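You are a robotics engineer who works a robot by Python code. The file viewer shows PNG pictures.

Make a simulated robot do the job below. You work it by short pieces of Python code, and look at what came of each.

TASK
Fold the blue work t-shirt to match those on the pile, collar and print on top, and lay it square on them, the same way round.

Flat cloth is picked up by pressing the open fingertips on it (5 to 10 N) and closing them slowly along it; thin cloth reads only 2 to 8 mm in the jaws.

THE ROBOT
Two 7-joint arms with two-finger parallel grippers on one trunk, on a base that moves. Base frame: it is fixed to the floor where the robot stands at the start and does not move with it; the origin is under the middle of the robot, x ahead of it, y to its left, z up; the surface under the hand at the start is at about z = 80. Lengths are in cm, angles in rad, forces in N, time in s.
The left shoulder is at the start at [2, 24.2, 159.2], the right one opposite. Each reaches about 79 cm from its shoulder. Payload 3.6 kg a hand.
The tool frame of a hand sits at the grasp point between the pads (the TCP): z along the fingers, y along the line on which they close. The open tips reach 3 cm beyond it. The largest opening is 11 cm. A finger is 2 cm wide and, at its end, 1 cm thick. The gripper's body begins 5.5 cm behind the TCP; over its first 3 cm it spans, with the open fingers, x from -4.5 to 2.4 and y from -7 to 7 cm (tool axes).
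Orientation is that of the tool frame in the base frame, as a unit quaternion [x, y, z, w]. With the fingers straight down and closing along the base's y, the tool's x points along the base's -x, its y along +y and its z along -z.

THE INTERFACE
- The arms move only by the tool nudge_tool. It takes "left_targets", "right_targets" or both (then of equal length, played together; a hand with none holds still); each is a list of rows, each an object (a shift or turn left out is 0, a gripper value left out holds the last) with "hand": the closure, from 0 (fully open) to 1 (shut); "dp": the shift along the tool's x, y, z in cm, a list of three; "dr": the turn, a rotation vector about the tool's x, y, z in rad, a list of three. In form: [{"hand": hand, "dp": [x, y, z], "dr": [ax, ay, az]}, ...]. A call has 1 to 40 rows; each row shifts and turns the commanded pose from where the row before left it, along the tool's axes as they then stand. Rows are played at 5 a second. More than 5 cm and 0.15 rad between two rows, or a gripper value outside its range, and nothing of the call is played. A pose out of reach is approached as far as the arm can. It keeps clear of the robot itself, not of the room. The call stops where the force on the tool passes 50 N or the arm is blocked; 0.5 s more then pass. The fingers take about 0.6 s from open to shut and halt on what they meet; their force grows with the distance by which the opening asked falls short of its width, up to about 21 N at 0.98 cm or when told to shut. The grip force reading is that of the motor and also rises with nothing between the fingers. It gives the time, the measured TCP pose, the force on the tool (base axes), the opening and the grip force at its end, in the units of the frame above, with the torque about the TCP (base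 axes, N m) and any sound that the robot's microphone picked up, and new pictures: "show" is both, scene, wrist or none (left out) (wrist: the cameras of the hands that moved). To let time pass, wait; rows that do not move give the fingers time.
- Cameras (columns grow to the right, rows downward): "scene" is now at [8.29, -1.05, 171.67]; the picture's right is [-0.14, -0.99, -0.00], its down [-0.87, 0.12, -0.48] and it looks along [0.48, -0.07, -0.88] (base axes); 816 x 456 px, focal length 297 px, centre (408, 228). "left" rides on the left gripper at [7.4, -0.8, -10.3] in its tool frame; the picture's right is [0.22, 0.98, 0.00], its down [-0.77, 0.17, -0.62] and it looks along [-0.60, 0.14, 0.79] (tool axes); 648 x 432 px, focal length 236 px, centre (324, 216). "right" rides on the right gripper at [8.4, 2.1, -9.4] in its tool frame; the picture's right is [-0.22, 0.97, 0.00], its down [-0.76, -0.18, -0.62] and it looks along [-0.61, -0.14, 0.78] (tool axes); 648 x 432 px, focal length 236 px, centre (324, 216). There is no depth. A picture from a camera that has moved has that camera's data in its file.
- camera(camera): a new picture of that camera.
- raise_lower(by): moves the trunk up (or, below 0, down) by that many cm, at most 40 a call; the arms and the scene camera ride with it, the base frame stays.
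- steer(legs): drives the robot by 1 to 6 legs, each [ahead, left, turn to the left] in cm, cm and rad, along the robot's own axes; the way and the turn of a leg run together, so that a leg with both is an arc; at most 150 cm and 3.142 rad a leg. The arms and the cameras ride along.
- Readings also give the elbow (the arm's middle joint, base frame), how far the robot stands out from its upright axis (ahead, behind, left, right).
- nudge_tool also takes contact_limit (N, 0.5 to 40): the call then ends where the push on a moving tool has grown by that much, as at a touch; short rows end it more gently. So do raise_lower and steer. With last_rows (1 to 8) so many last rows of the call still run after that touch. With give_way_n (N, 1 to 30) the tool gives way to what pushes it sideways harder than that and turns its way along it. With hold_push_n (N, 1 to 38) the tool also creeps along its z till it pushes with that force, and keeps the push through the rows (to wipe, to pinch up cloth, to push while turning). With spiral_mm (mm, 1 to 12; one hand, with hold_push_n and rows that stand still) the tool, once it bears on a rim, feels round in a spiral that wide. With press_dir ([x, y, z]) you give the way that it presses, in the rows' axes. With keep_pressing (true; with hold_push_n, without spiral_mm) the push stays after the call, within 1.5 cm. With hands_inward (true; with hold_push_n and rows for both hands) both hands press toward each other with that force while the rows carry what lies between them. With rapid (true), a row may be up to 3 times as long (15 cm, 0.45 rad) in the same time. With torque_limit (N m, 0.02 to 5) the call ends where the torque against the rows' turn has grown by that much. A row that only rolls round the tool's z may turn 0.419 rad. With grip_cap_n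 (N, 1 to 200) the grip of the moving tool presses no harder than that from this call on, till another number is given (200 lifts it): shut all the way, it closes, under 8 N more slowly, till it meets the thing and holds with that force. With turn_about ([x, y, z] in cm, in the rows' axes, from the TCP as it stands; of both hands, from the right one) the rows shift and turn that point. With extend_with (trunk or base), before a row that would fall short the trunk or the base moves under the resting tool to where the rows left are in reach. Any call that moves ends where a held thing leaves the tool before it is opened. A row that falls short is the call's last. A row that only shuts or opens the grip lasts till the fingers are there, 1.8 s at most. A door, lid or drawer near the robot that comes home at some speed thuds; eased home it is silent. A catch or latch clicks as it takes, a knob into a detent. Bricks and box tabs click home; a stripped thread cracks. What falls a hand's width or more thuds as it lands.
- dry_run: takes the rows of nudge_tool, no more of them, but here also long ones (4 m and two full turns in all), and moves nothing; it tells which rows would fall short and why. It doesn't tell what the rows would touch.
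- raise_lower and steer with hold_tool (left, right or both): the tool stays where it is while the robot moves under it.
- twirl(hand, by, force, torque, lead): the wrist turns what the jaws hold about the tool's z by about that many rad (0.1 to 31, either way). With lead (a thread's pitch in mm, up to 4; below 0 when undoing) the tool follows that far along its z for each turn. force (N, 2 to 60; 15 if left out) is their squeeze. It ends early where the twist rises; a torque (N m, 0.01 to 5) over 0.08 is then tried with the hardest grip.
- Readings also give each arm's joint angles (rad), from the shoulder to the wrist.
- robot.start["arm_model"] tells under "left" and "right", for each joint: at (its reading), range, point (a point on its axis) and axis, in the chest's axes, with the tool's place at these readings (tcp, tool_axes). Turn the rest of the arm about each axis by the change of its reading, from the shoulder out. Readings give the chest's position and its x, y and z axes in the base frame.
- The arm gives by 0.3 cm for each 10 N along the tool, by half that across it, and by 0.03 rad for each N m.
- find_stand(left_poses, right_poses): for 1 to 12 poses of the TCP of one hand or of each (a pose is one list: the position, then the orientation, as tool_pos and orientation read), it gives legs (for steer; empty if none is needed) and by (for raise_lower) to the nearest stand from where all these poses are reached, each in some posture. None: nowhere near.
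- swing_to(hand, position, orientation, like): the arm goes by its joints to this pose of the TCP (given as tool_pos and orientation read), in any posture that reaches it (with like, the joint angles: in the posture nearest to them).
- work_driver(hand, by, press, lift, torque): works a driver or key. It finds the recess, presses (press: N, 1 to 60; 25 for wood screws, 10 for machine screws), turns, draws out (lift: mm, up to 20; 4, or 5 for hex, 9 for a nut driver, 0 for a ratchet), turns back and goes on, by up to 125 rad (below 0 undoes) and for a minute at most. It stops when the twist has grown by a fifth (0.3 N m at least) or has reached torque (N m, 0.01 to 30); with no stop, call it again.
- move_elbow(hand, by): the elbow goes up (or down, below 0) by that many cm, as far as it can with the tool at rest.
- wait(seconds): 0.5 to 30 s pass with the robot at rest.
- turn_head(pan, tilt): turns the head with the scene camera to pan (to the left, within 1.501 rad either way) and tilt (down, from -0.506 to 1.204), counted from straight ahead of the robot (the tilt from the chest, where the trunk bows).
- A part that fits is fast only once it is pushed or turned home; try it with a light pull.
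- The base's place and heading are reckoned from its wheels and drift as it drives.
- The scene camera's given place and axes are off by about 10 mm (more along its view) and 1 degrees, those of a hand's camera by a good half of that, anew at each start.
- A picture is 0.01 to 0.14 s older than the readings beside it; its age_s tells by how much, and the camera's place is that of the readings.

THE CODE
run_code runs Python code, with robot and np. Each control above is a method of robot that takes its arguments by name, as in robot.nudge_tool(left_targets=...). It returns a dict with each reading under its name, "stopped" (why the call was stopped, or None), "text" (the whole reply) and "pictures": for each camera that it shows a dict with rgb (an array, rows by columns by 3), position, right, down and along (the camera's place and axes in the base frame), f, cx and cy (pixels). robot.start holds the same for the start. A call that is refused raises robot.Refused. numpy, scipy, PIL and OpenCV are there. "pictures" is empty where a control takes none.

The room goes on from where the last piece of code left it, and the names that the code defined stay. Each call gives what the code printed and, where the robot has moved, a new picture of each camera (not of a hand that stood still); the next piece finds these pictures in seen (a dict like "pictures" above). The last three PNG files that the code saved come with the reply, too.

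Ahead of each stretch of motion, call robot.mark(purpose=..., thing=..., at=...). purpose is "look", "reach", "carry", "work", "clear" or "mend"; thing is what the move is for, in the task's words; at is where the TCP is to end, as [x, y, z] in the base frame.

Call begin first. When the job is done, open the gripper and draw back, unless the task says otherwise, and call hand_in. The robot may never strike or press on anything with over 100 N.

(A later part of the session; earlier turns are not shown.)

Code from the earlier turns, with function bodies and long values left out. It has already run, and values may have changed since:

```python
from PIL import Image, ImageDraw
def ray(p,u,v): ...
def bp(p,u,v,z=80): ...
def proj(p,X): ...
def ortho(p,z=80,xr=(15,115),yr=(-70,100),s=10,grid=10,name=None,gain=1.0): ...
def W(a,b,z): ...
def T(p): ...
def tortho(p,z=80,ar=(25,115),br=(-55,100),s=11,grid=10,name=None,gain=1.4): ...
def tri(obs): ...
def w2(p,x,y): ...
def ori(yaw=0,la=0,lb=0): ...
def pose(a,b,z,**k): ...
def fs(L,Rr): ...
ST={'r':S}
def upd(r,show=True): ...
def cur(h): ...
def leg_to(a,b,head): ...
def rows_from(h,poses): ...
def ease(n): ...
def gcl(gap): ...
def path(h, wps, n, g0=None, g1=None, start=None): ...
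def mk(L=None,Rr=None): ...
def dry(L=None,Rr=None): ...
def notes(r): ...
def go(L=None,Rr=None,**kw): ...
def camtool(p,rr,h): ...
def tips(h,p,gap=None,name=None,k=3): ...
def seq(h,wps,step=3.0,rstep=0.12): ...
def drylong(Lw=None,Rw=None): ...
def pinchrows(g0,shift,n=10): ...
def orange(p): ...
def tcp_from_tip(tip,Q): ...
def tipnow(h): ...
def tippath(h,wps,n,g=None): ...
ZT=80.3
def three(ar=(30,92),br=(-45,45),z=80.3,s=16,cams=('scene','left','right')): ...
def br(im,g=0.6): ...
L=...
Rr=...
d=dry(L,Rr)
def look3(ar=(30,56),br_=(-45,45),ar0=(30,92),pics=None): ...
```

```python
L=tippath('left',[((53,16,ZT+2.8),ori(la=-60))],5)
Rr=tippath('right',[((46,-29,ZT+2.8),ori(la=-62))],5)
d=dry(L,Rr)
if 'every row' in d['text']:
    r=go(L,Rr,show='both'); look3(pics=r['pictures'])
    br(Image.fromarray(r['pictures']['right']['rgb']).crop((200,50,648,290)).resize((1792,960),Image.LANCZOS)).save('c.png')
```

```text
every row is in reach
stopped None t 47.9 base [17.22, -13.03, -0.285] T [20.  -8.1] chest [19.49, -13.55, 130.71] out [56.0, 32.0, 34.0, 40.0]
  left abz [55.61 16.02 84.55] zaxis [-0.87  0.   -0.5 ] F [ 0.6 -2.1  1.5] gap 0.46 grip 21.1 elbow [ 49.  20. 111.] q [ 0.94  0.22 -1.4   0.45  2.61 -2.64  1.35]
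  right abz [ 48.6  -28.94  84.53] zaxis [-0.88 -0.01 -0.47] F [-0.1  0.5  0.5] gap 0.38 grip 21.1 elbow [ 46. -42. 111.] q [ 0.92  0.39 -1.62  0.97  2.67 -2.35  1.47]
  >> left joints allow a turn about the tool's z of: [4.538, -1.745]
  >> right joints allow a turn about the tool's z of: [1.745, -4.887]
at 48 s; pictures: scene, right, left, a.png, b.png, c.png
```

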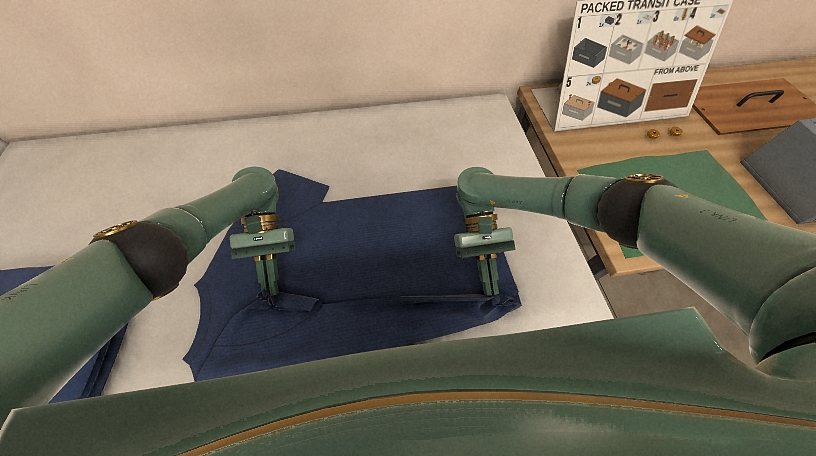

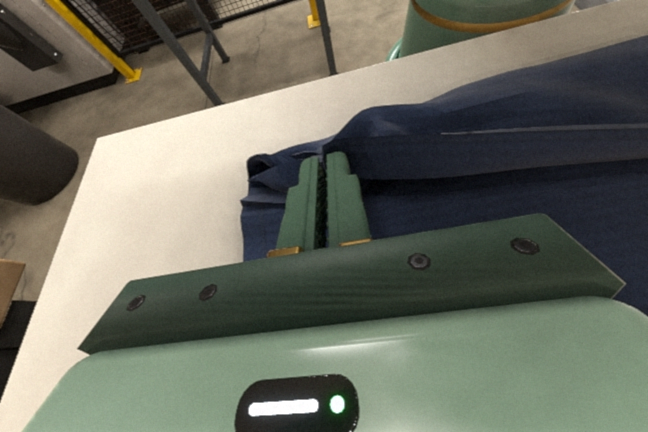

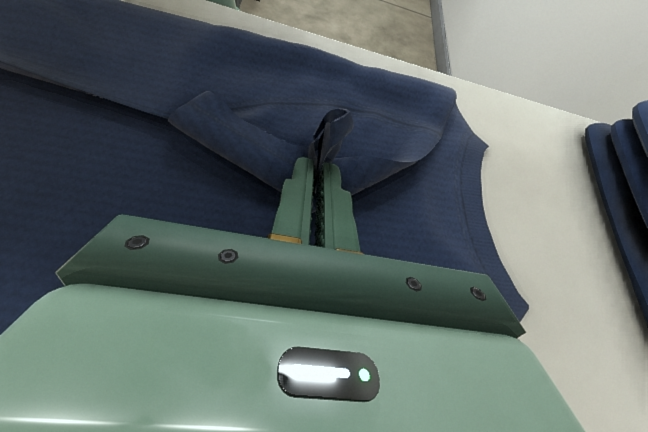

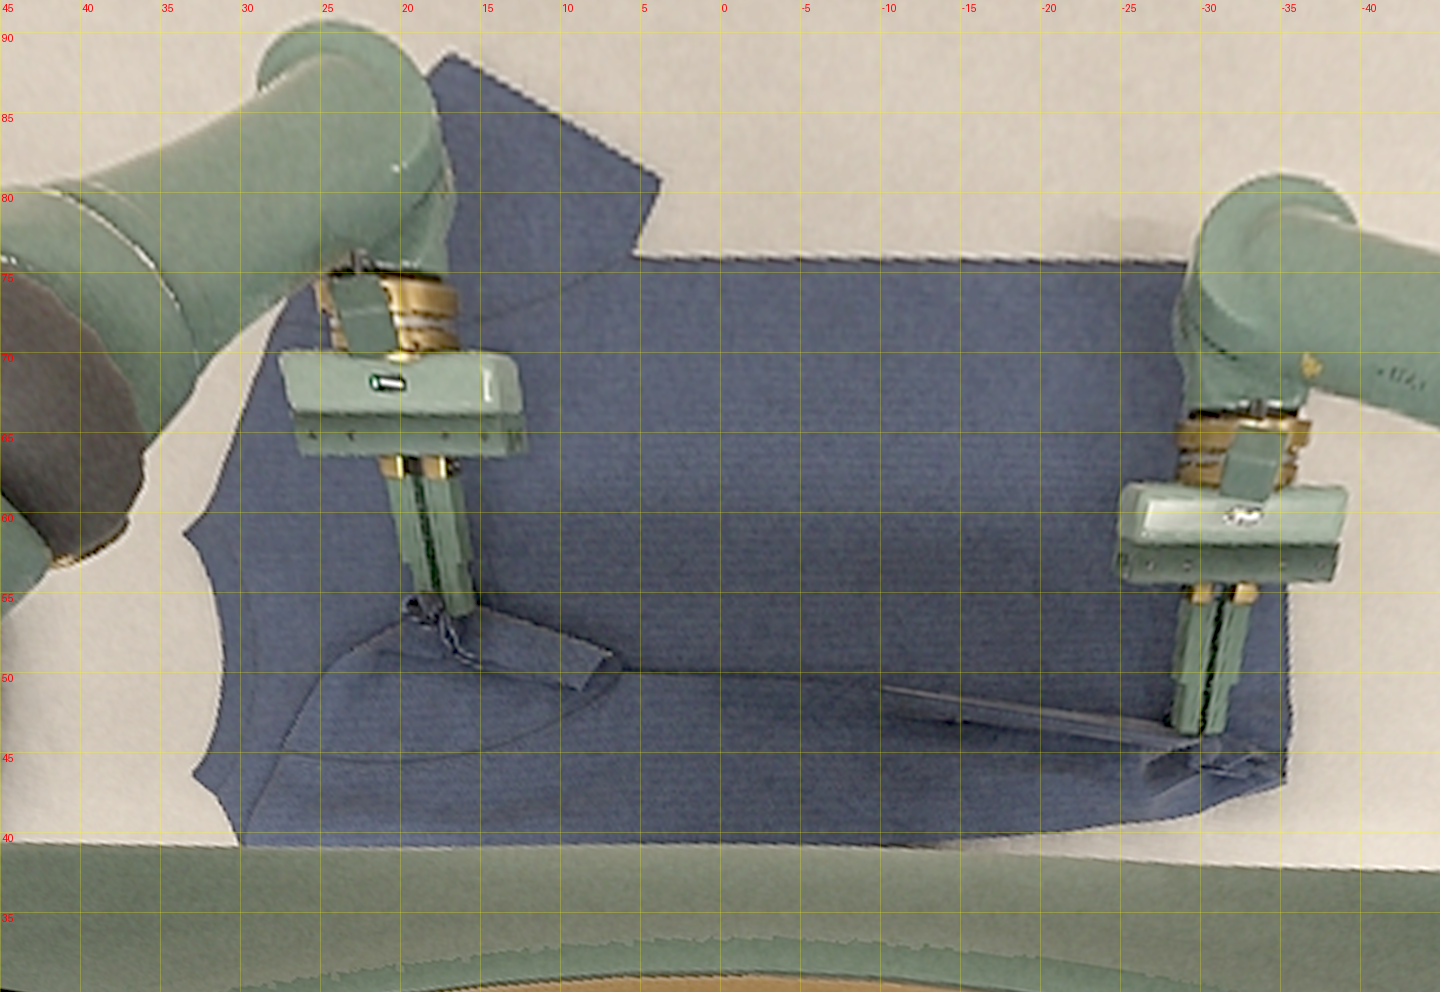

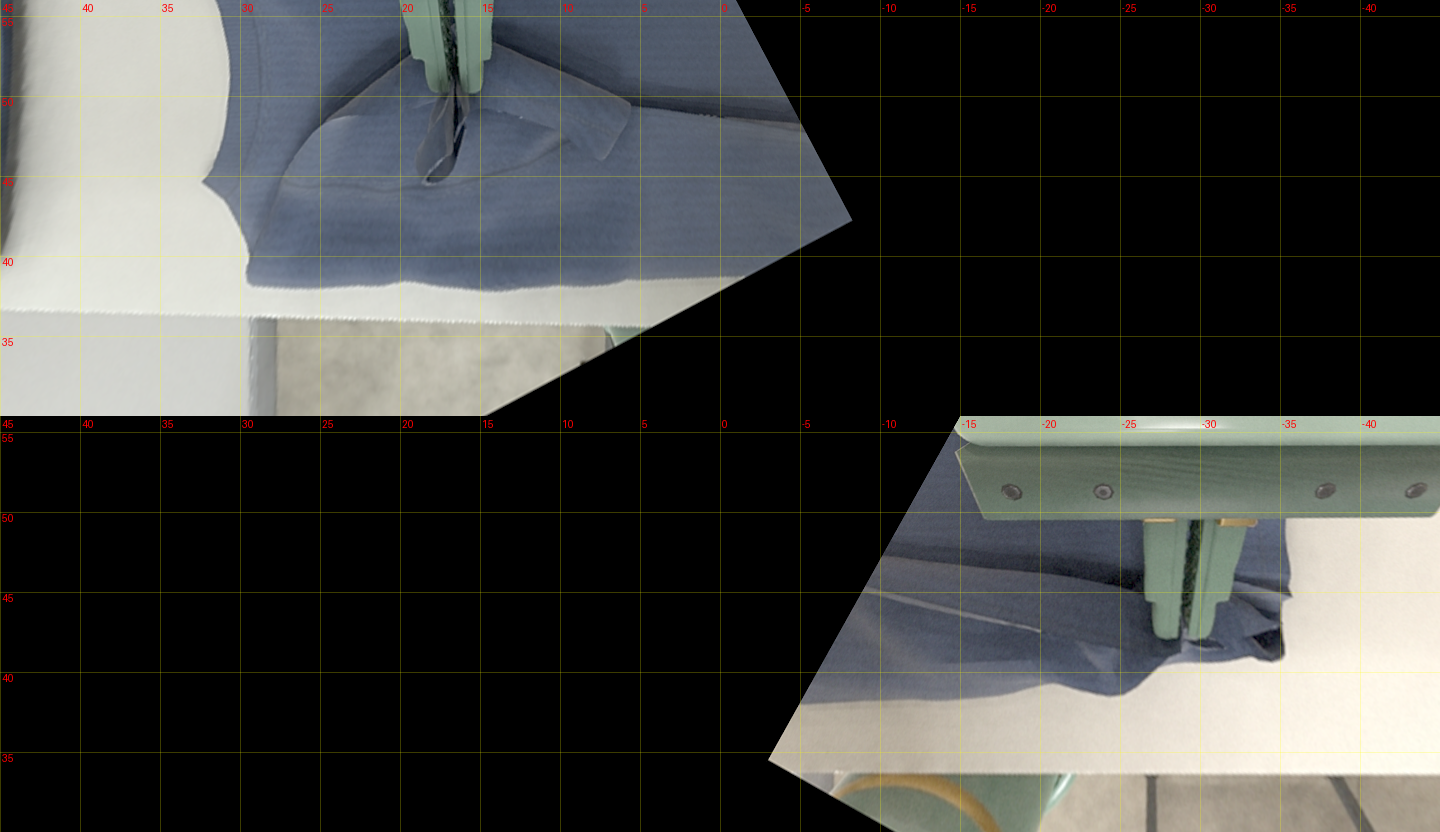

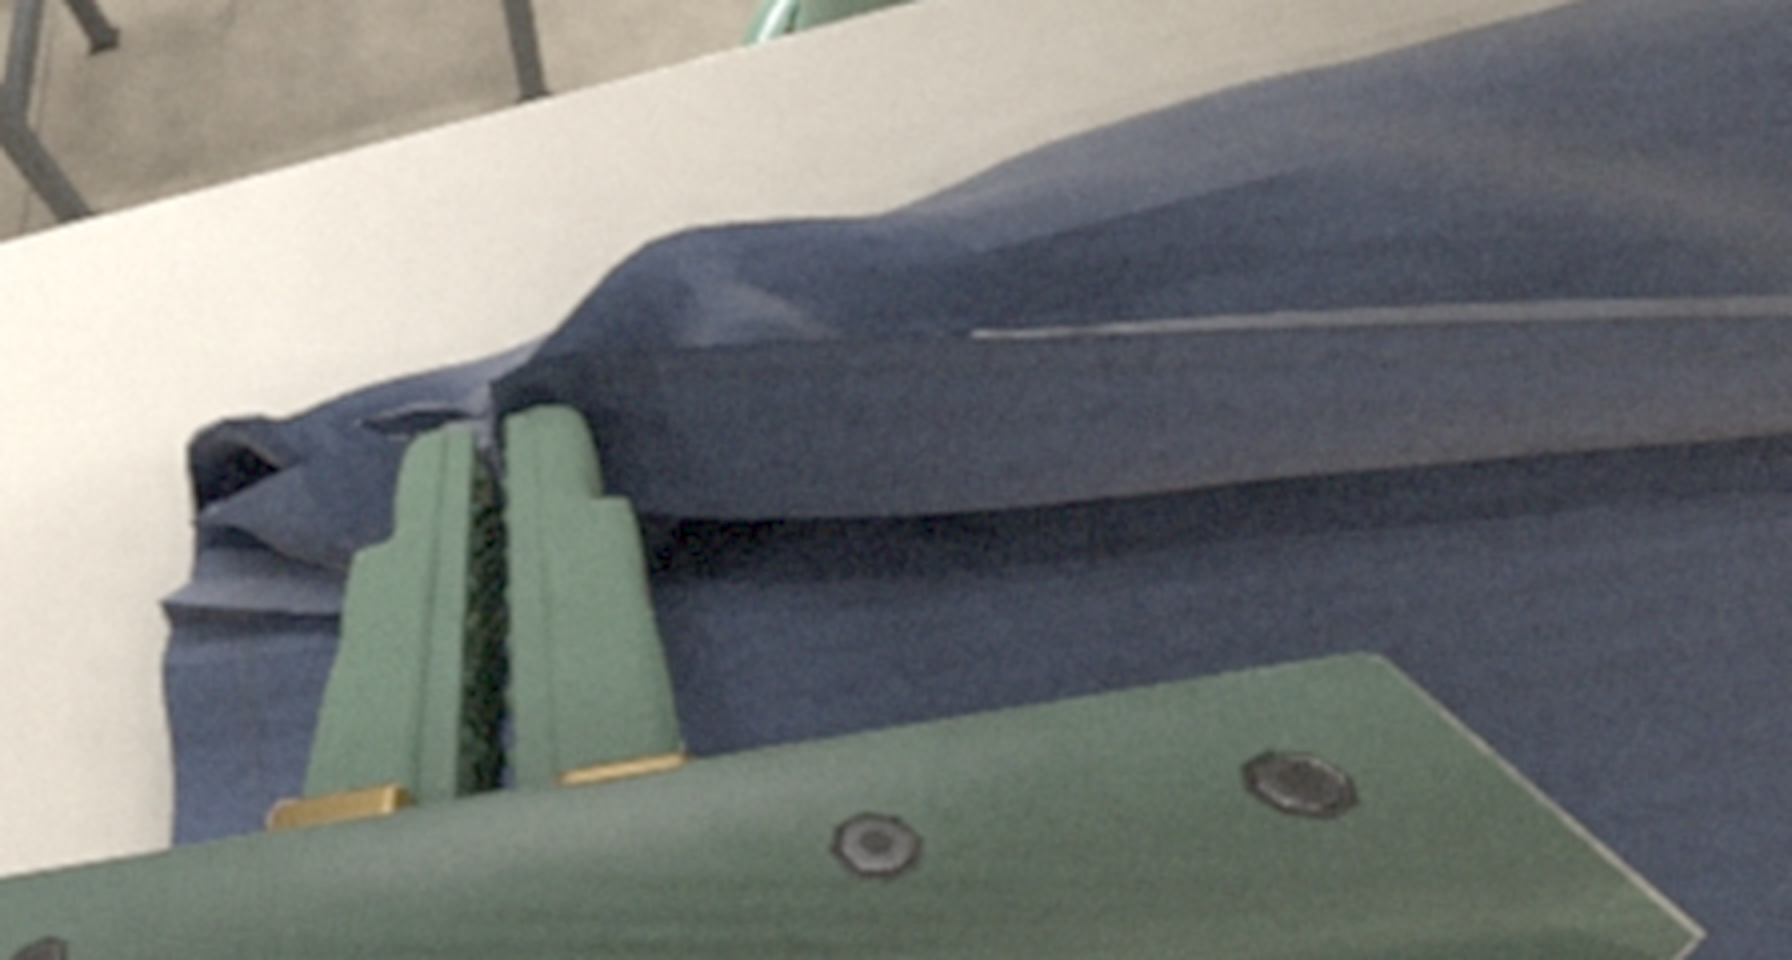

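```python
Rr=tippath('right',[((43.3,-29.6,ZT+3.0),ori(la=-62))],4)
r=go(None,Rr)
robot.mark(purpose='clear',thing='blue work t-shirt (near side)',at=list(W(62,16,92)))
tl=tipnow('left');tr=tipnow('right')
def openrows(h,g,n,shift=(0,0,0)):
    p,R=cur(h); g0=1-ST['r'][h+'_finger_gap']/11
    return [(p+W(*shift)*(i+1)/n,R,g0+(g-g0)*(i+1)/n) for i in range(n)]
L=openrows('left',gcl(5),4);Rr=openrows('right',gcl(5),4,(0,-1.5,0))
L+=path('left',[((60,16,87.5),ori(la=-55)),((64,16,93),ori(la=-35))],8,start=L[-1][:2]);Rr+=path('right',[((50.5,-31,87.5),ori(la=-55)),((56,-31,93),ori(la=-35))],8,start=Rr[-1][:2])
d=dry(L,Rr)
```

```text
stopped None t 49.3 base [17.23, -13.03, -0.285] T [20.  -8.1] chest [19.5, -13.57, 130.71] out [56.0, 32.0, 34.0, 43.0]
  left abz [55.64 15.97 84.55] zaxis [-0.87  0.   -0.5 ] F [ 0.5 -2.2  1.7] gap 0.46 grip 20.8 elbow [ 49.  20. 111.] q [ 0.94  0.22 -1.4   0.45  2.61 -2.64  1.35]
  right abz [ 46.04 -29.62  84.7 ] zaxis [-0.88 -0.   -0.47] F [0.6 1.  0.3] gap 0.38 grip 20.8 elbow [ 45. -44. 111.] q [ 0.9   0.48 -1.62  1.14  2.62 -2.28  1.5 ]
  >> right joints allow a turn about the tool's z of: [1.92, -4.887]
every row is in reach
at 50 s; pictures: scene, right
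```

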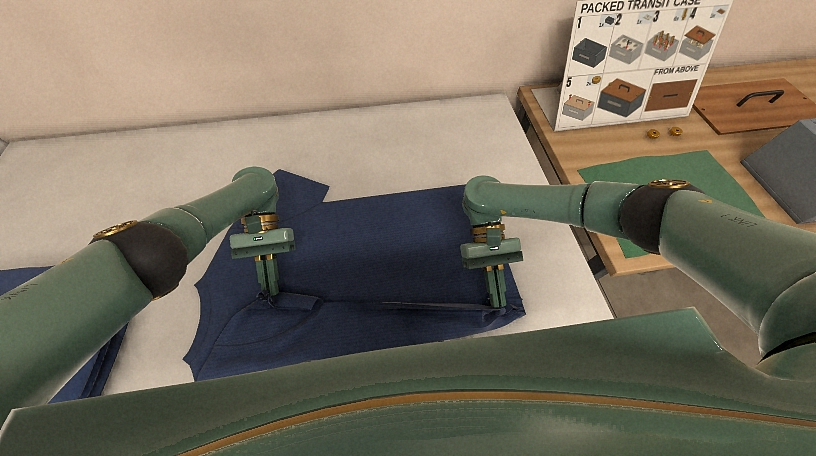

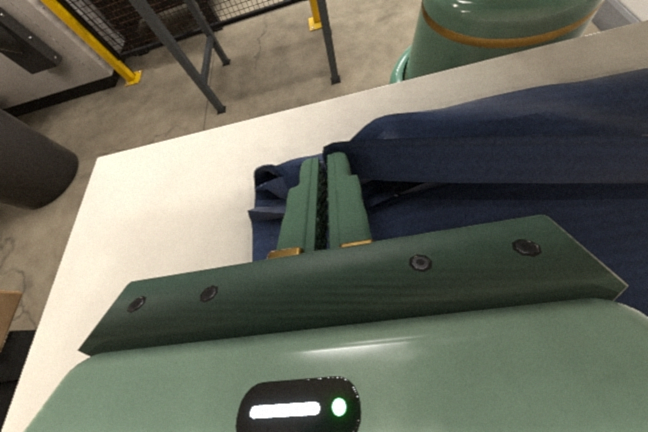

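```python
r=go(L,Rr,show='both'); look3(pics=r['pictures'],ar=(30,62))
br(Image.fromarray(r['pictures']['scene']['rgb']).crop((170,230,560,400)).resize((1950,850),Image.LANCZOS)).save('c.png')
```

```text
stopped None t 52.5 base [17.22, -13.03, -0.285] T [20.  -8.1] chest [19.53, -13.58, 130.58] out [59.0, 32.0, 44.0, 48.0]
  left abz [64.04 16.02 92.99] zaxis [-0.57  0.   -0.82] F [ 0.6 -1.4  0.6] gap 5.05 grip 0.0 elbow [ 50.  28. 116.] q [ 1.07  0.51 -1.26  1.07  2.36 -2.4   1.48]
  right abz [ 56.01 -31.07  93.  ] zaxis [-0.58  0.   -0.82] F [0.3 0.3 0. ] gap 4.97 grip 0.0 elbow [ 46. -50. 117.] q [ 1.09  0.66 -1.45  1.48  2.36 -2.16  1.56]
  >> left joints allow a turn about the tool's z of: [4.712, -2.094]
  >> right joints allow a turn about the tool's z of: [2.094, -5.061]
at 52 s; pictures: scene, right, left, a.png, b.png, c.png
```

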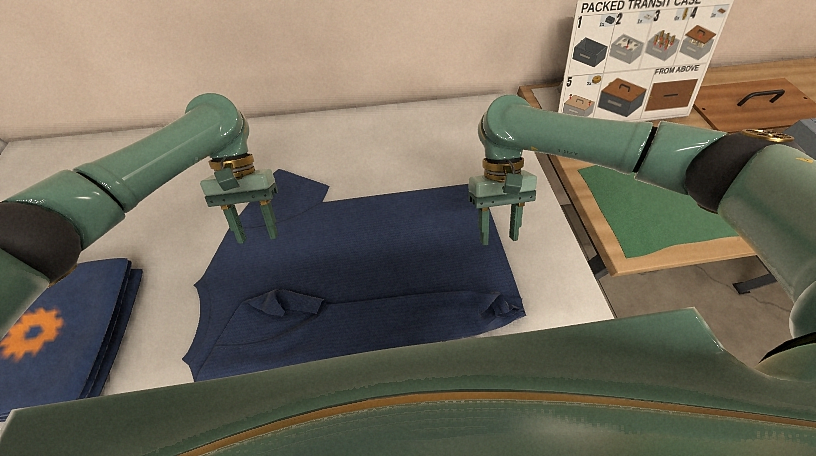

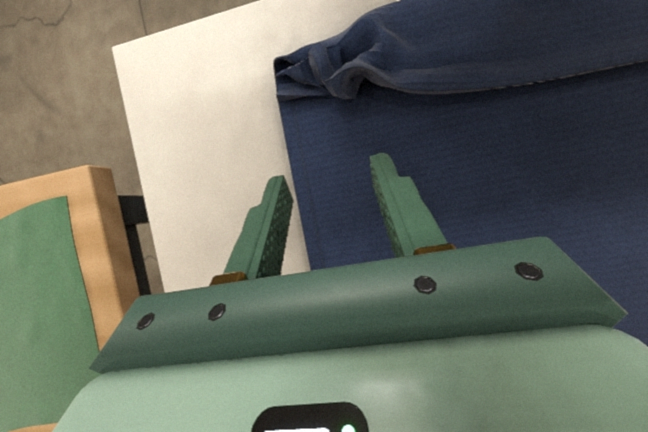

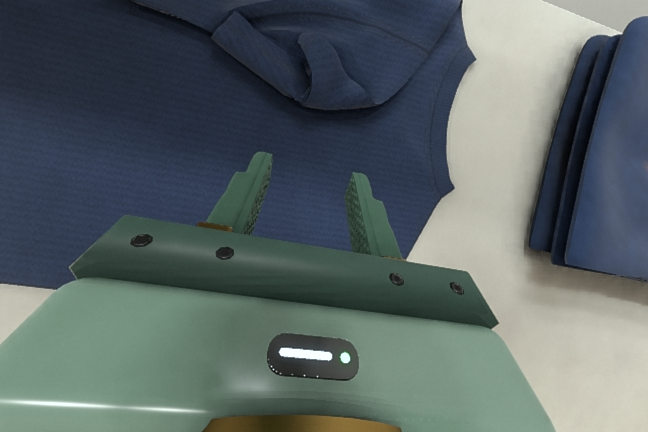

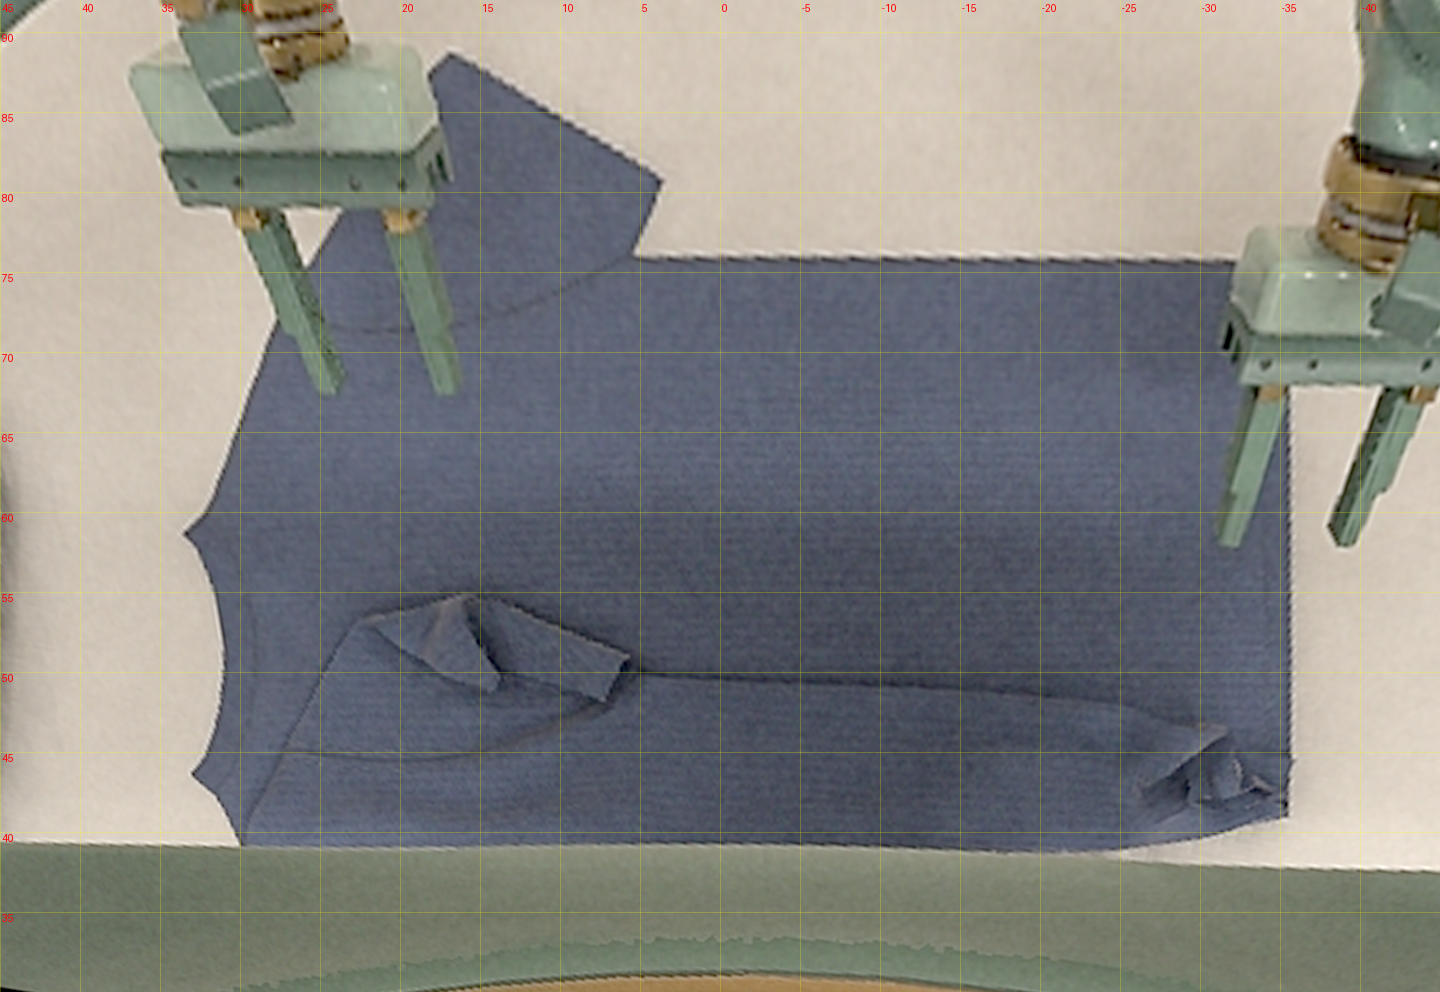

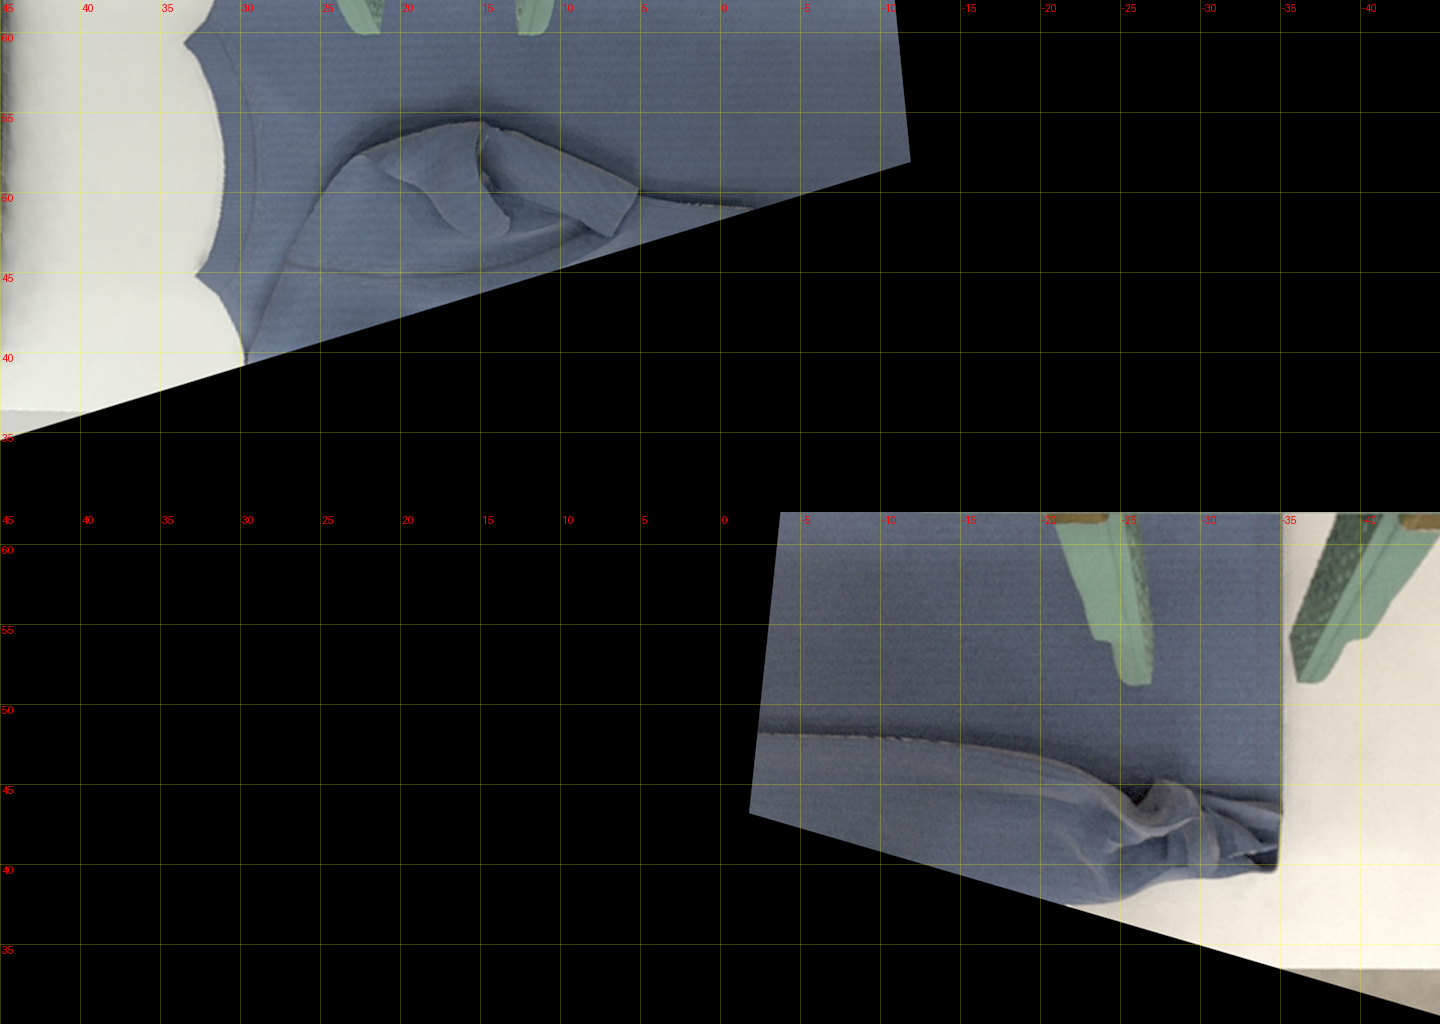

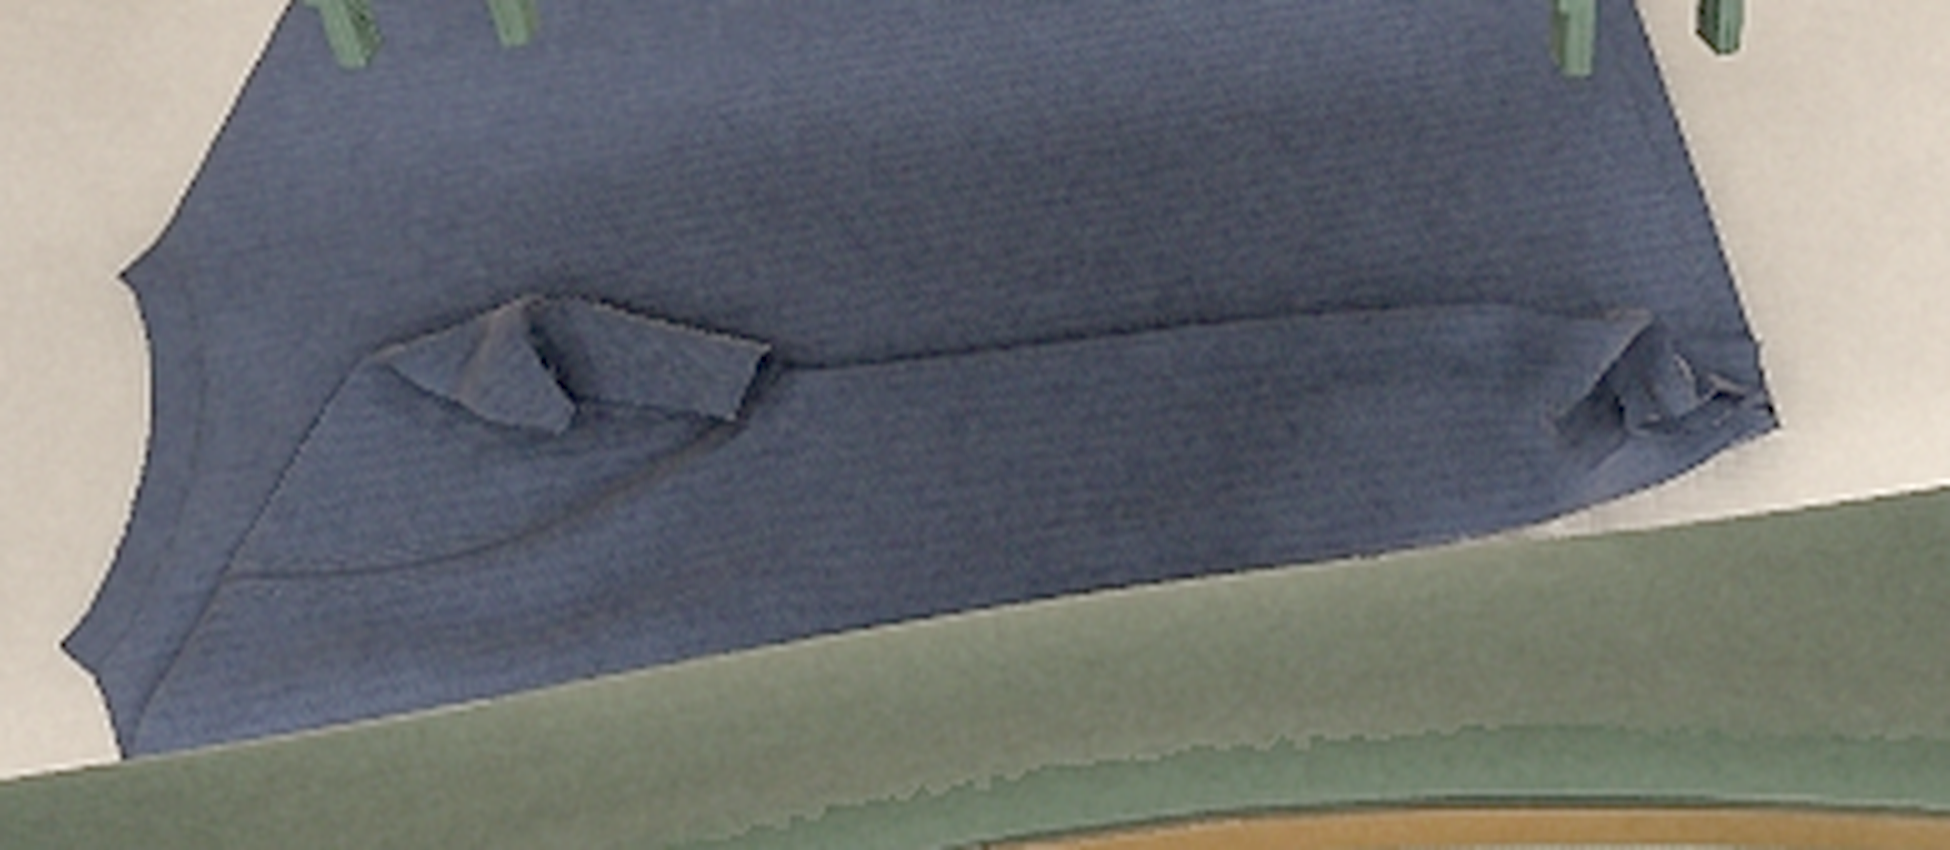

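```python
P6=dict(seen)
br(Image.fromarray(seen['right']['rgb']).crop((260,0,440,120)).resize((1620,1080),Image.BICUBIC),0.5).save('a.png')
br(Image.fromarray(seen['scene']['rgb']).crop((465,280,535,330)).resize((1400,1000),Image.BICUBIC),0.5).save('b.png')
br(Image.fromarray(seen['left']['rgb']).crop((190,0,420,130)).resize((1610,910),Image.BICUBIC),0.6).save('c.png')
```

```text
at 52 s; pictures: a.png, b.png, c.png
```

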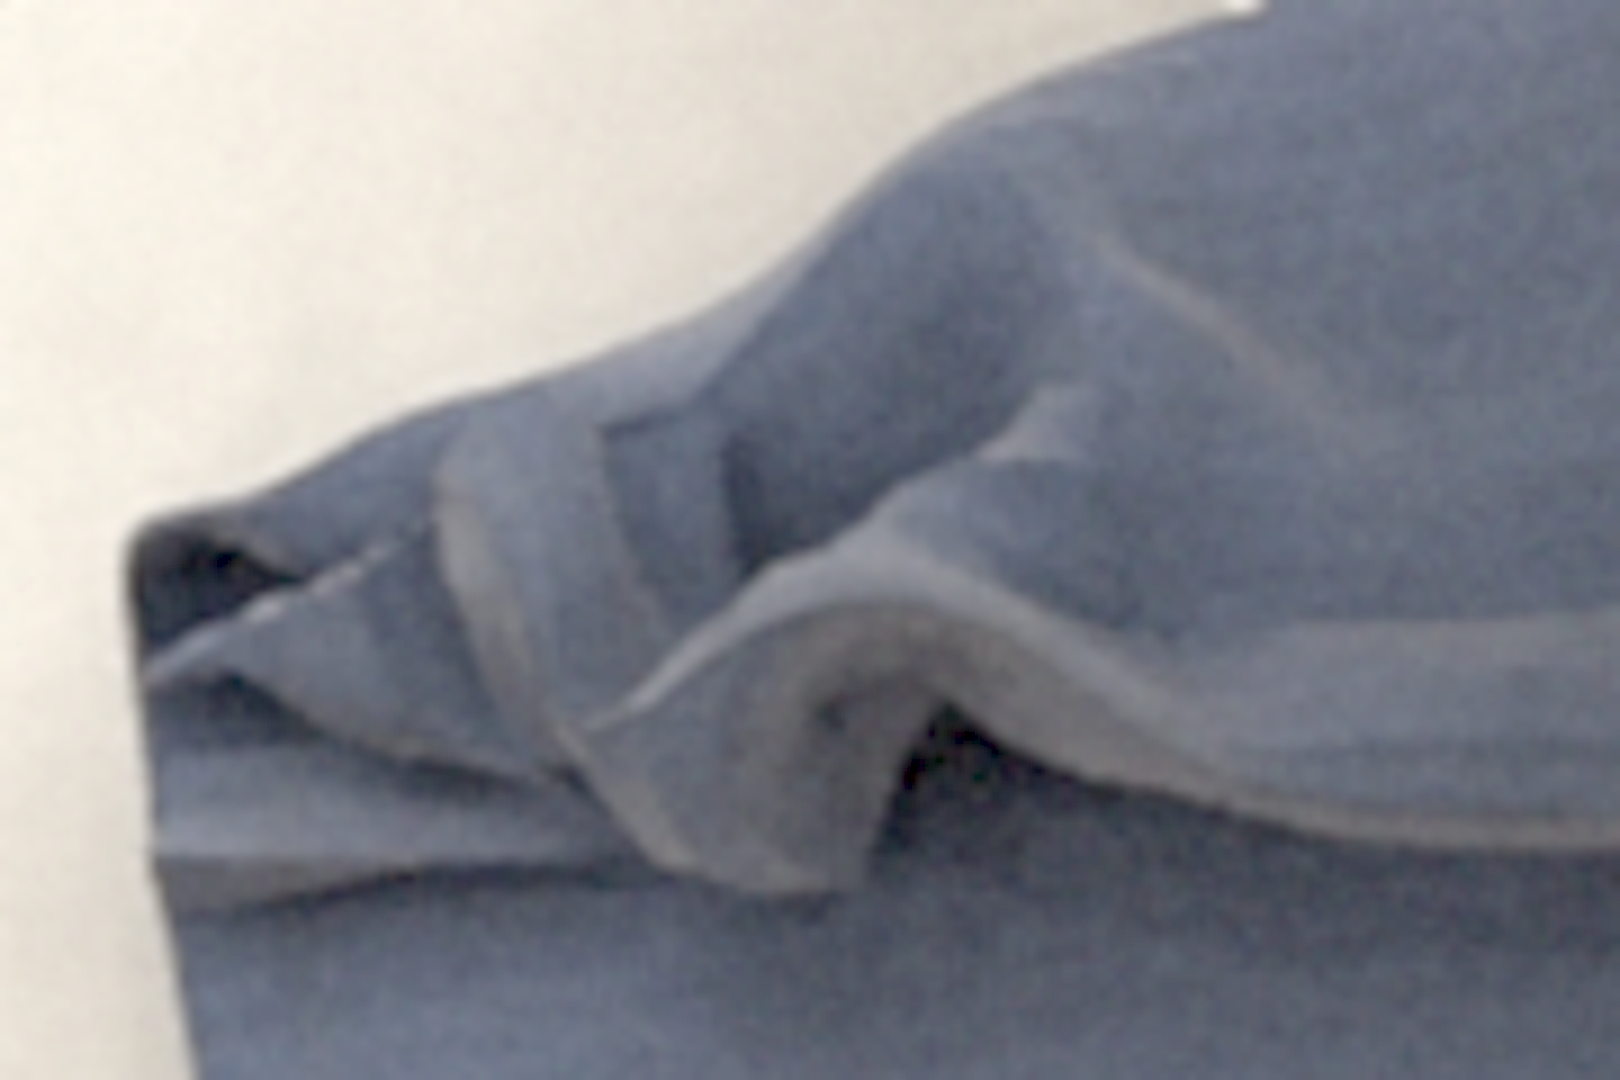

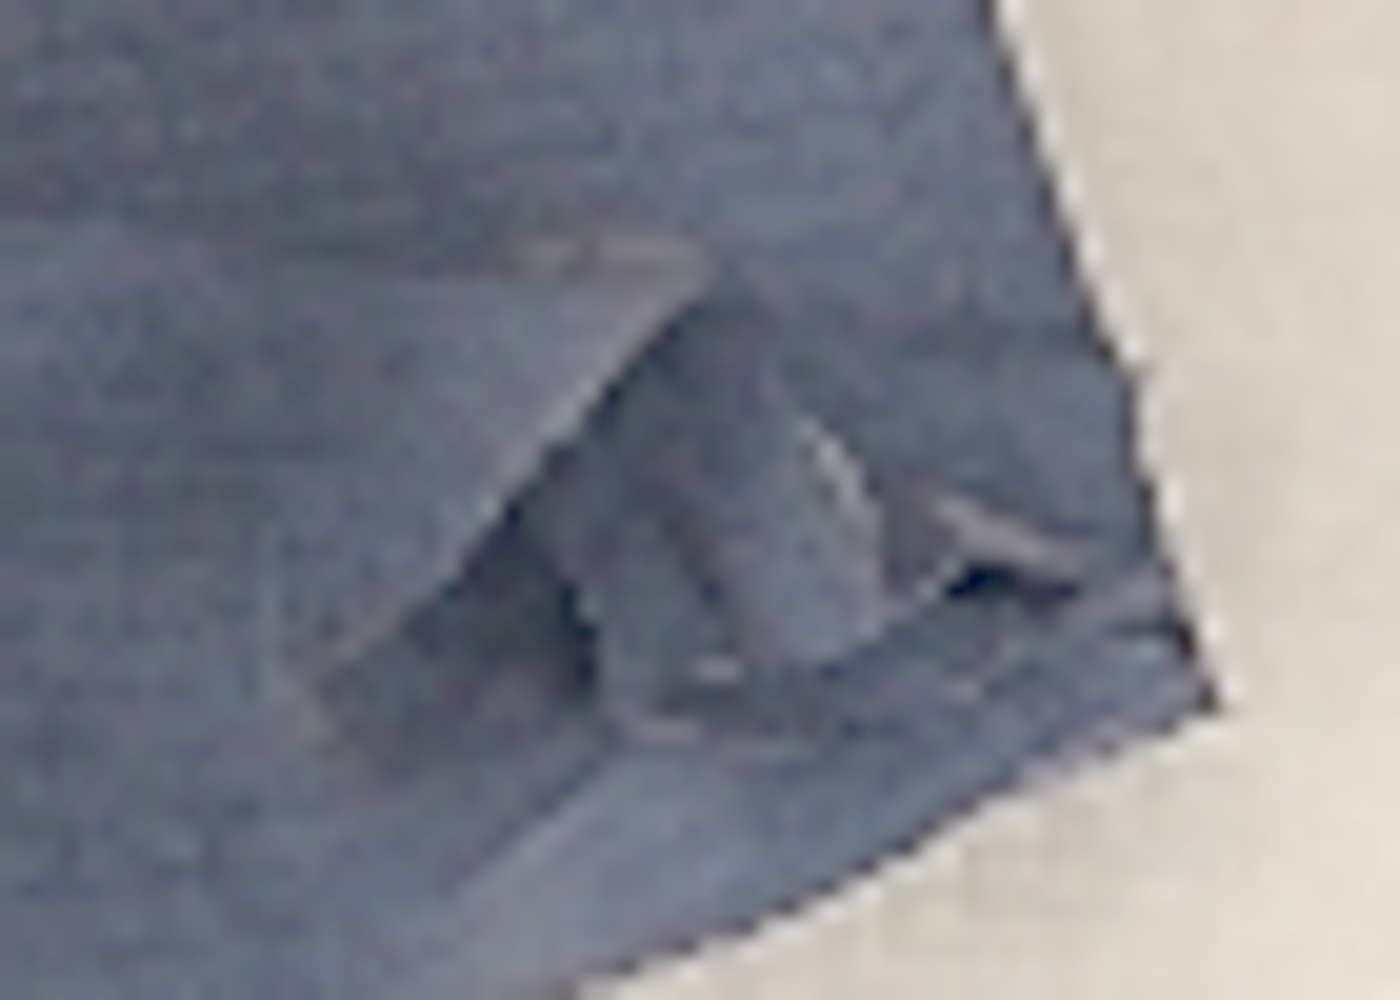

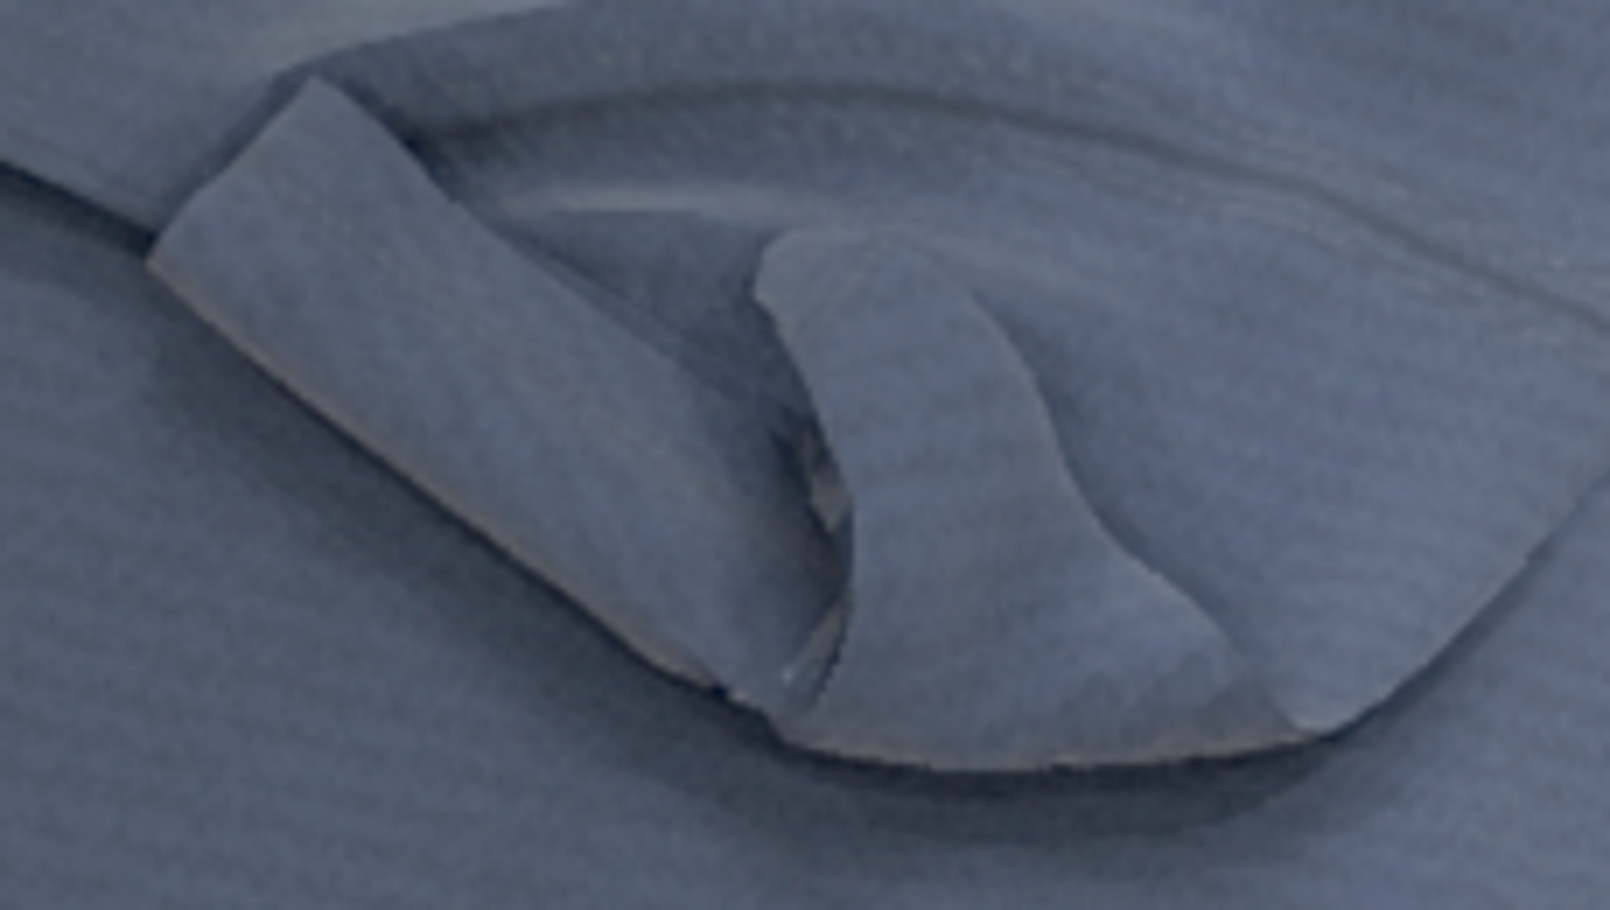

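```python
def tp(h,wps,n,g0=None,g1=None,start=None):
    # waypoints are for the middle of the fingertips
    return path(h,[(T(tcp_from_tip(w[0],w[1])),w[1]) for w in wps],n,g0,g1,start)
def gnow(h): return 1-ST['r'][h+'_finger_gap']/11
QL=ori(la=15);QR=ori(yaw=90)
L1=tp('left',[((48,11,87),ori(la=5)),((43.8,10.3,81.9),QL)],16,gnow('left'),gcl(5.5))
R1=tp('right',[((45.5,-23,87.5),ori(yaw=68,la=-8)),((42.8,-21,81.8),QR)],16,gnow('right'),gcl(1.5))
L2=tp('left',[((50,10.5,81.6),QL),((62,11.5,81.3),QL),((65,12,85),QL)],16,start=L1[-1][:2])
R2=tp('right',[((44.3,-28,81.4),QR),((48.5,-37.5,81.0),QR),((50.5,-40,85),QR)],16,start=R1[-1][:2])
d=dry(L1+L2,R1+R2)
```

```text
every row is in reach
at 52 s; pictures: scene
```

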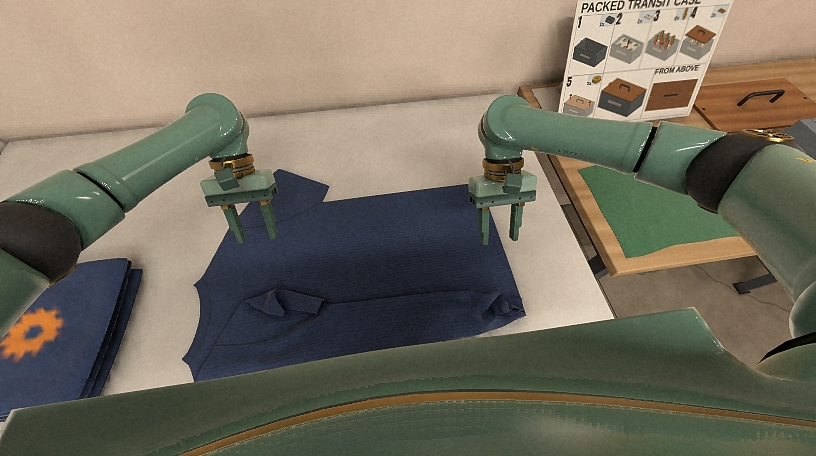

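```python
robot.mark(purpose='mend',thing='blue work t-shirt: smooth the near sleeve and hem corner',at=list(L2[-1][0]))
r=go(L1+L2,R1+R2,show='both'); look3(pics=r['pictures'],ar=(30,72))
br(Image.fromarray(r['pictures']['scene']['rgb']).crop((170,230,560,400)).resize((1950,850),Image.LANCZOS)).save('c.png')
```

```text
stopped None t 59.2 base [17.22, -13.03, -0.285] T [20.  -8.1] chest [19.51, -13.59, 130.64] out [46.0, 32.0, 50.0, 59.0]
  left abz [64.12 12.02 87.9 ] zaxis [ 0.26 -0.01 -0.97] F [-0.1  0.5 -0.5] gap 5.45 grip 0.1 elbow [ 41.  34. 111.] q [ 0.72  0.72 -1.16  1.78  1.12 -1.57  1.48]
  right abz [ 50.46 -39.99  88.  ] zaxis [ 0.  0. -1.] F [0. 0. 0.] gap 1.46 grip 0.1 elbow [ 32. -60. 118.] q [ 0.64  1.15 -1.24  2.05  1.36 -1.46 -0.23]
  >> left joints allow a turn about the tool's z of: [4.712, -2.269]
  >> right joints allow a turn about the tool's z of: [3.142, -2.793]
at 59 s; pictures: scene, right, left, a.png, b.png, c.png
```

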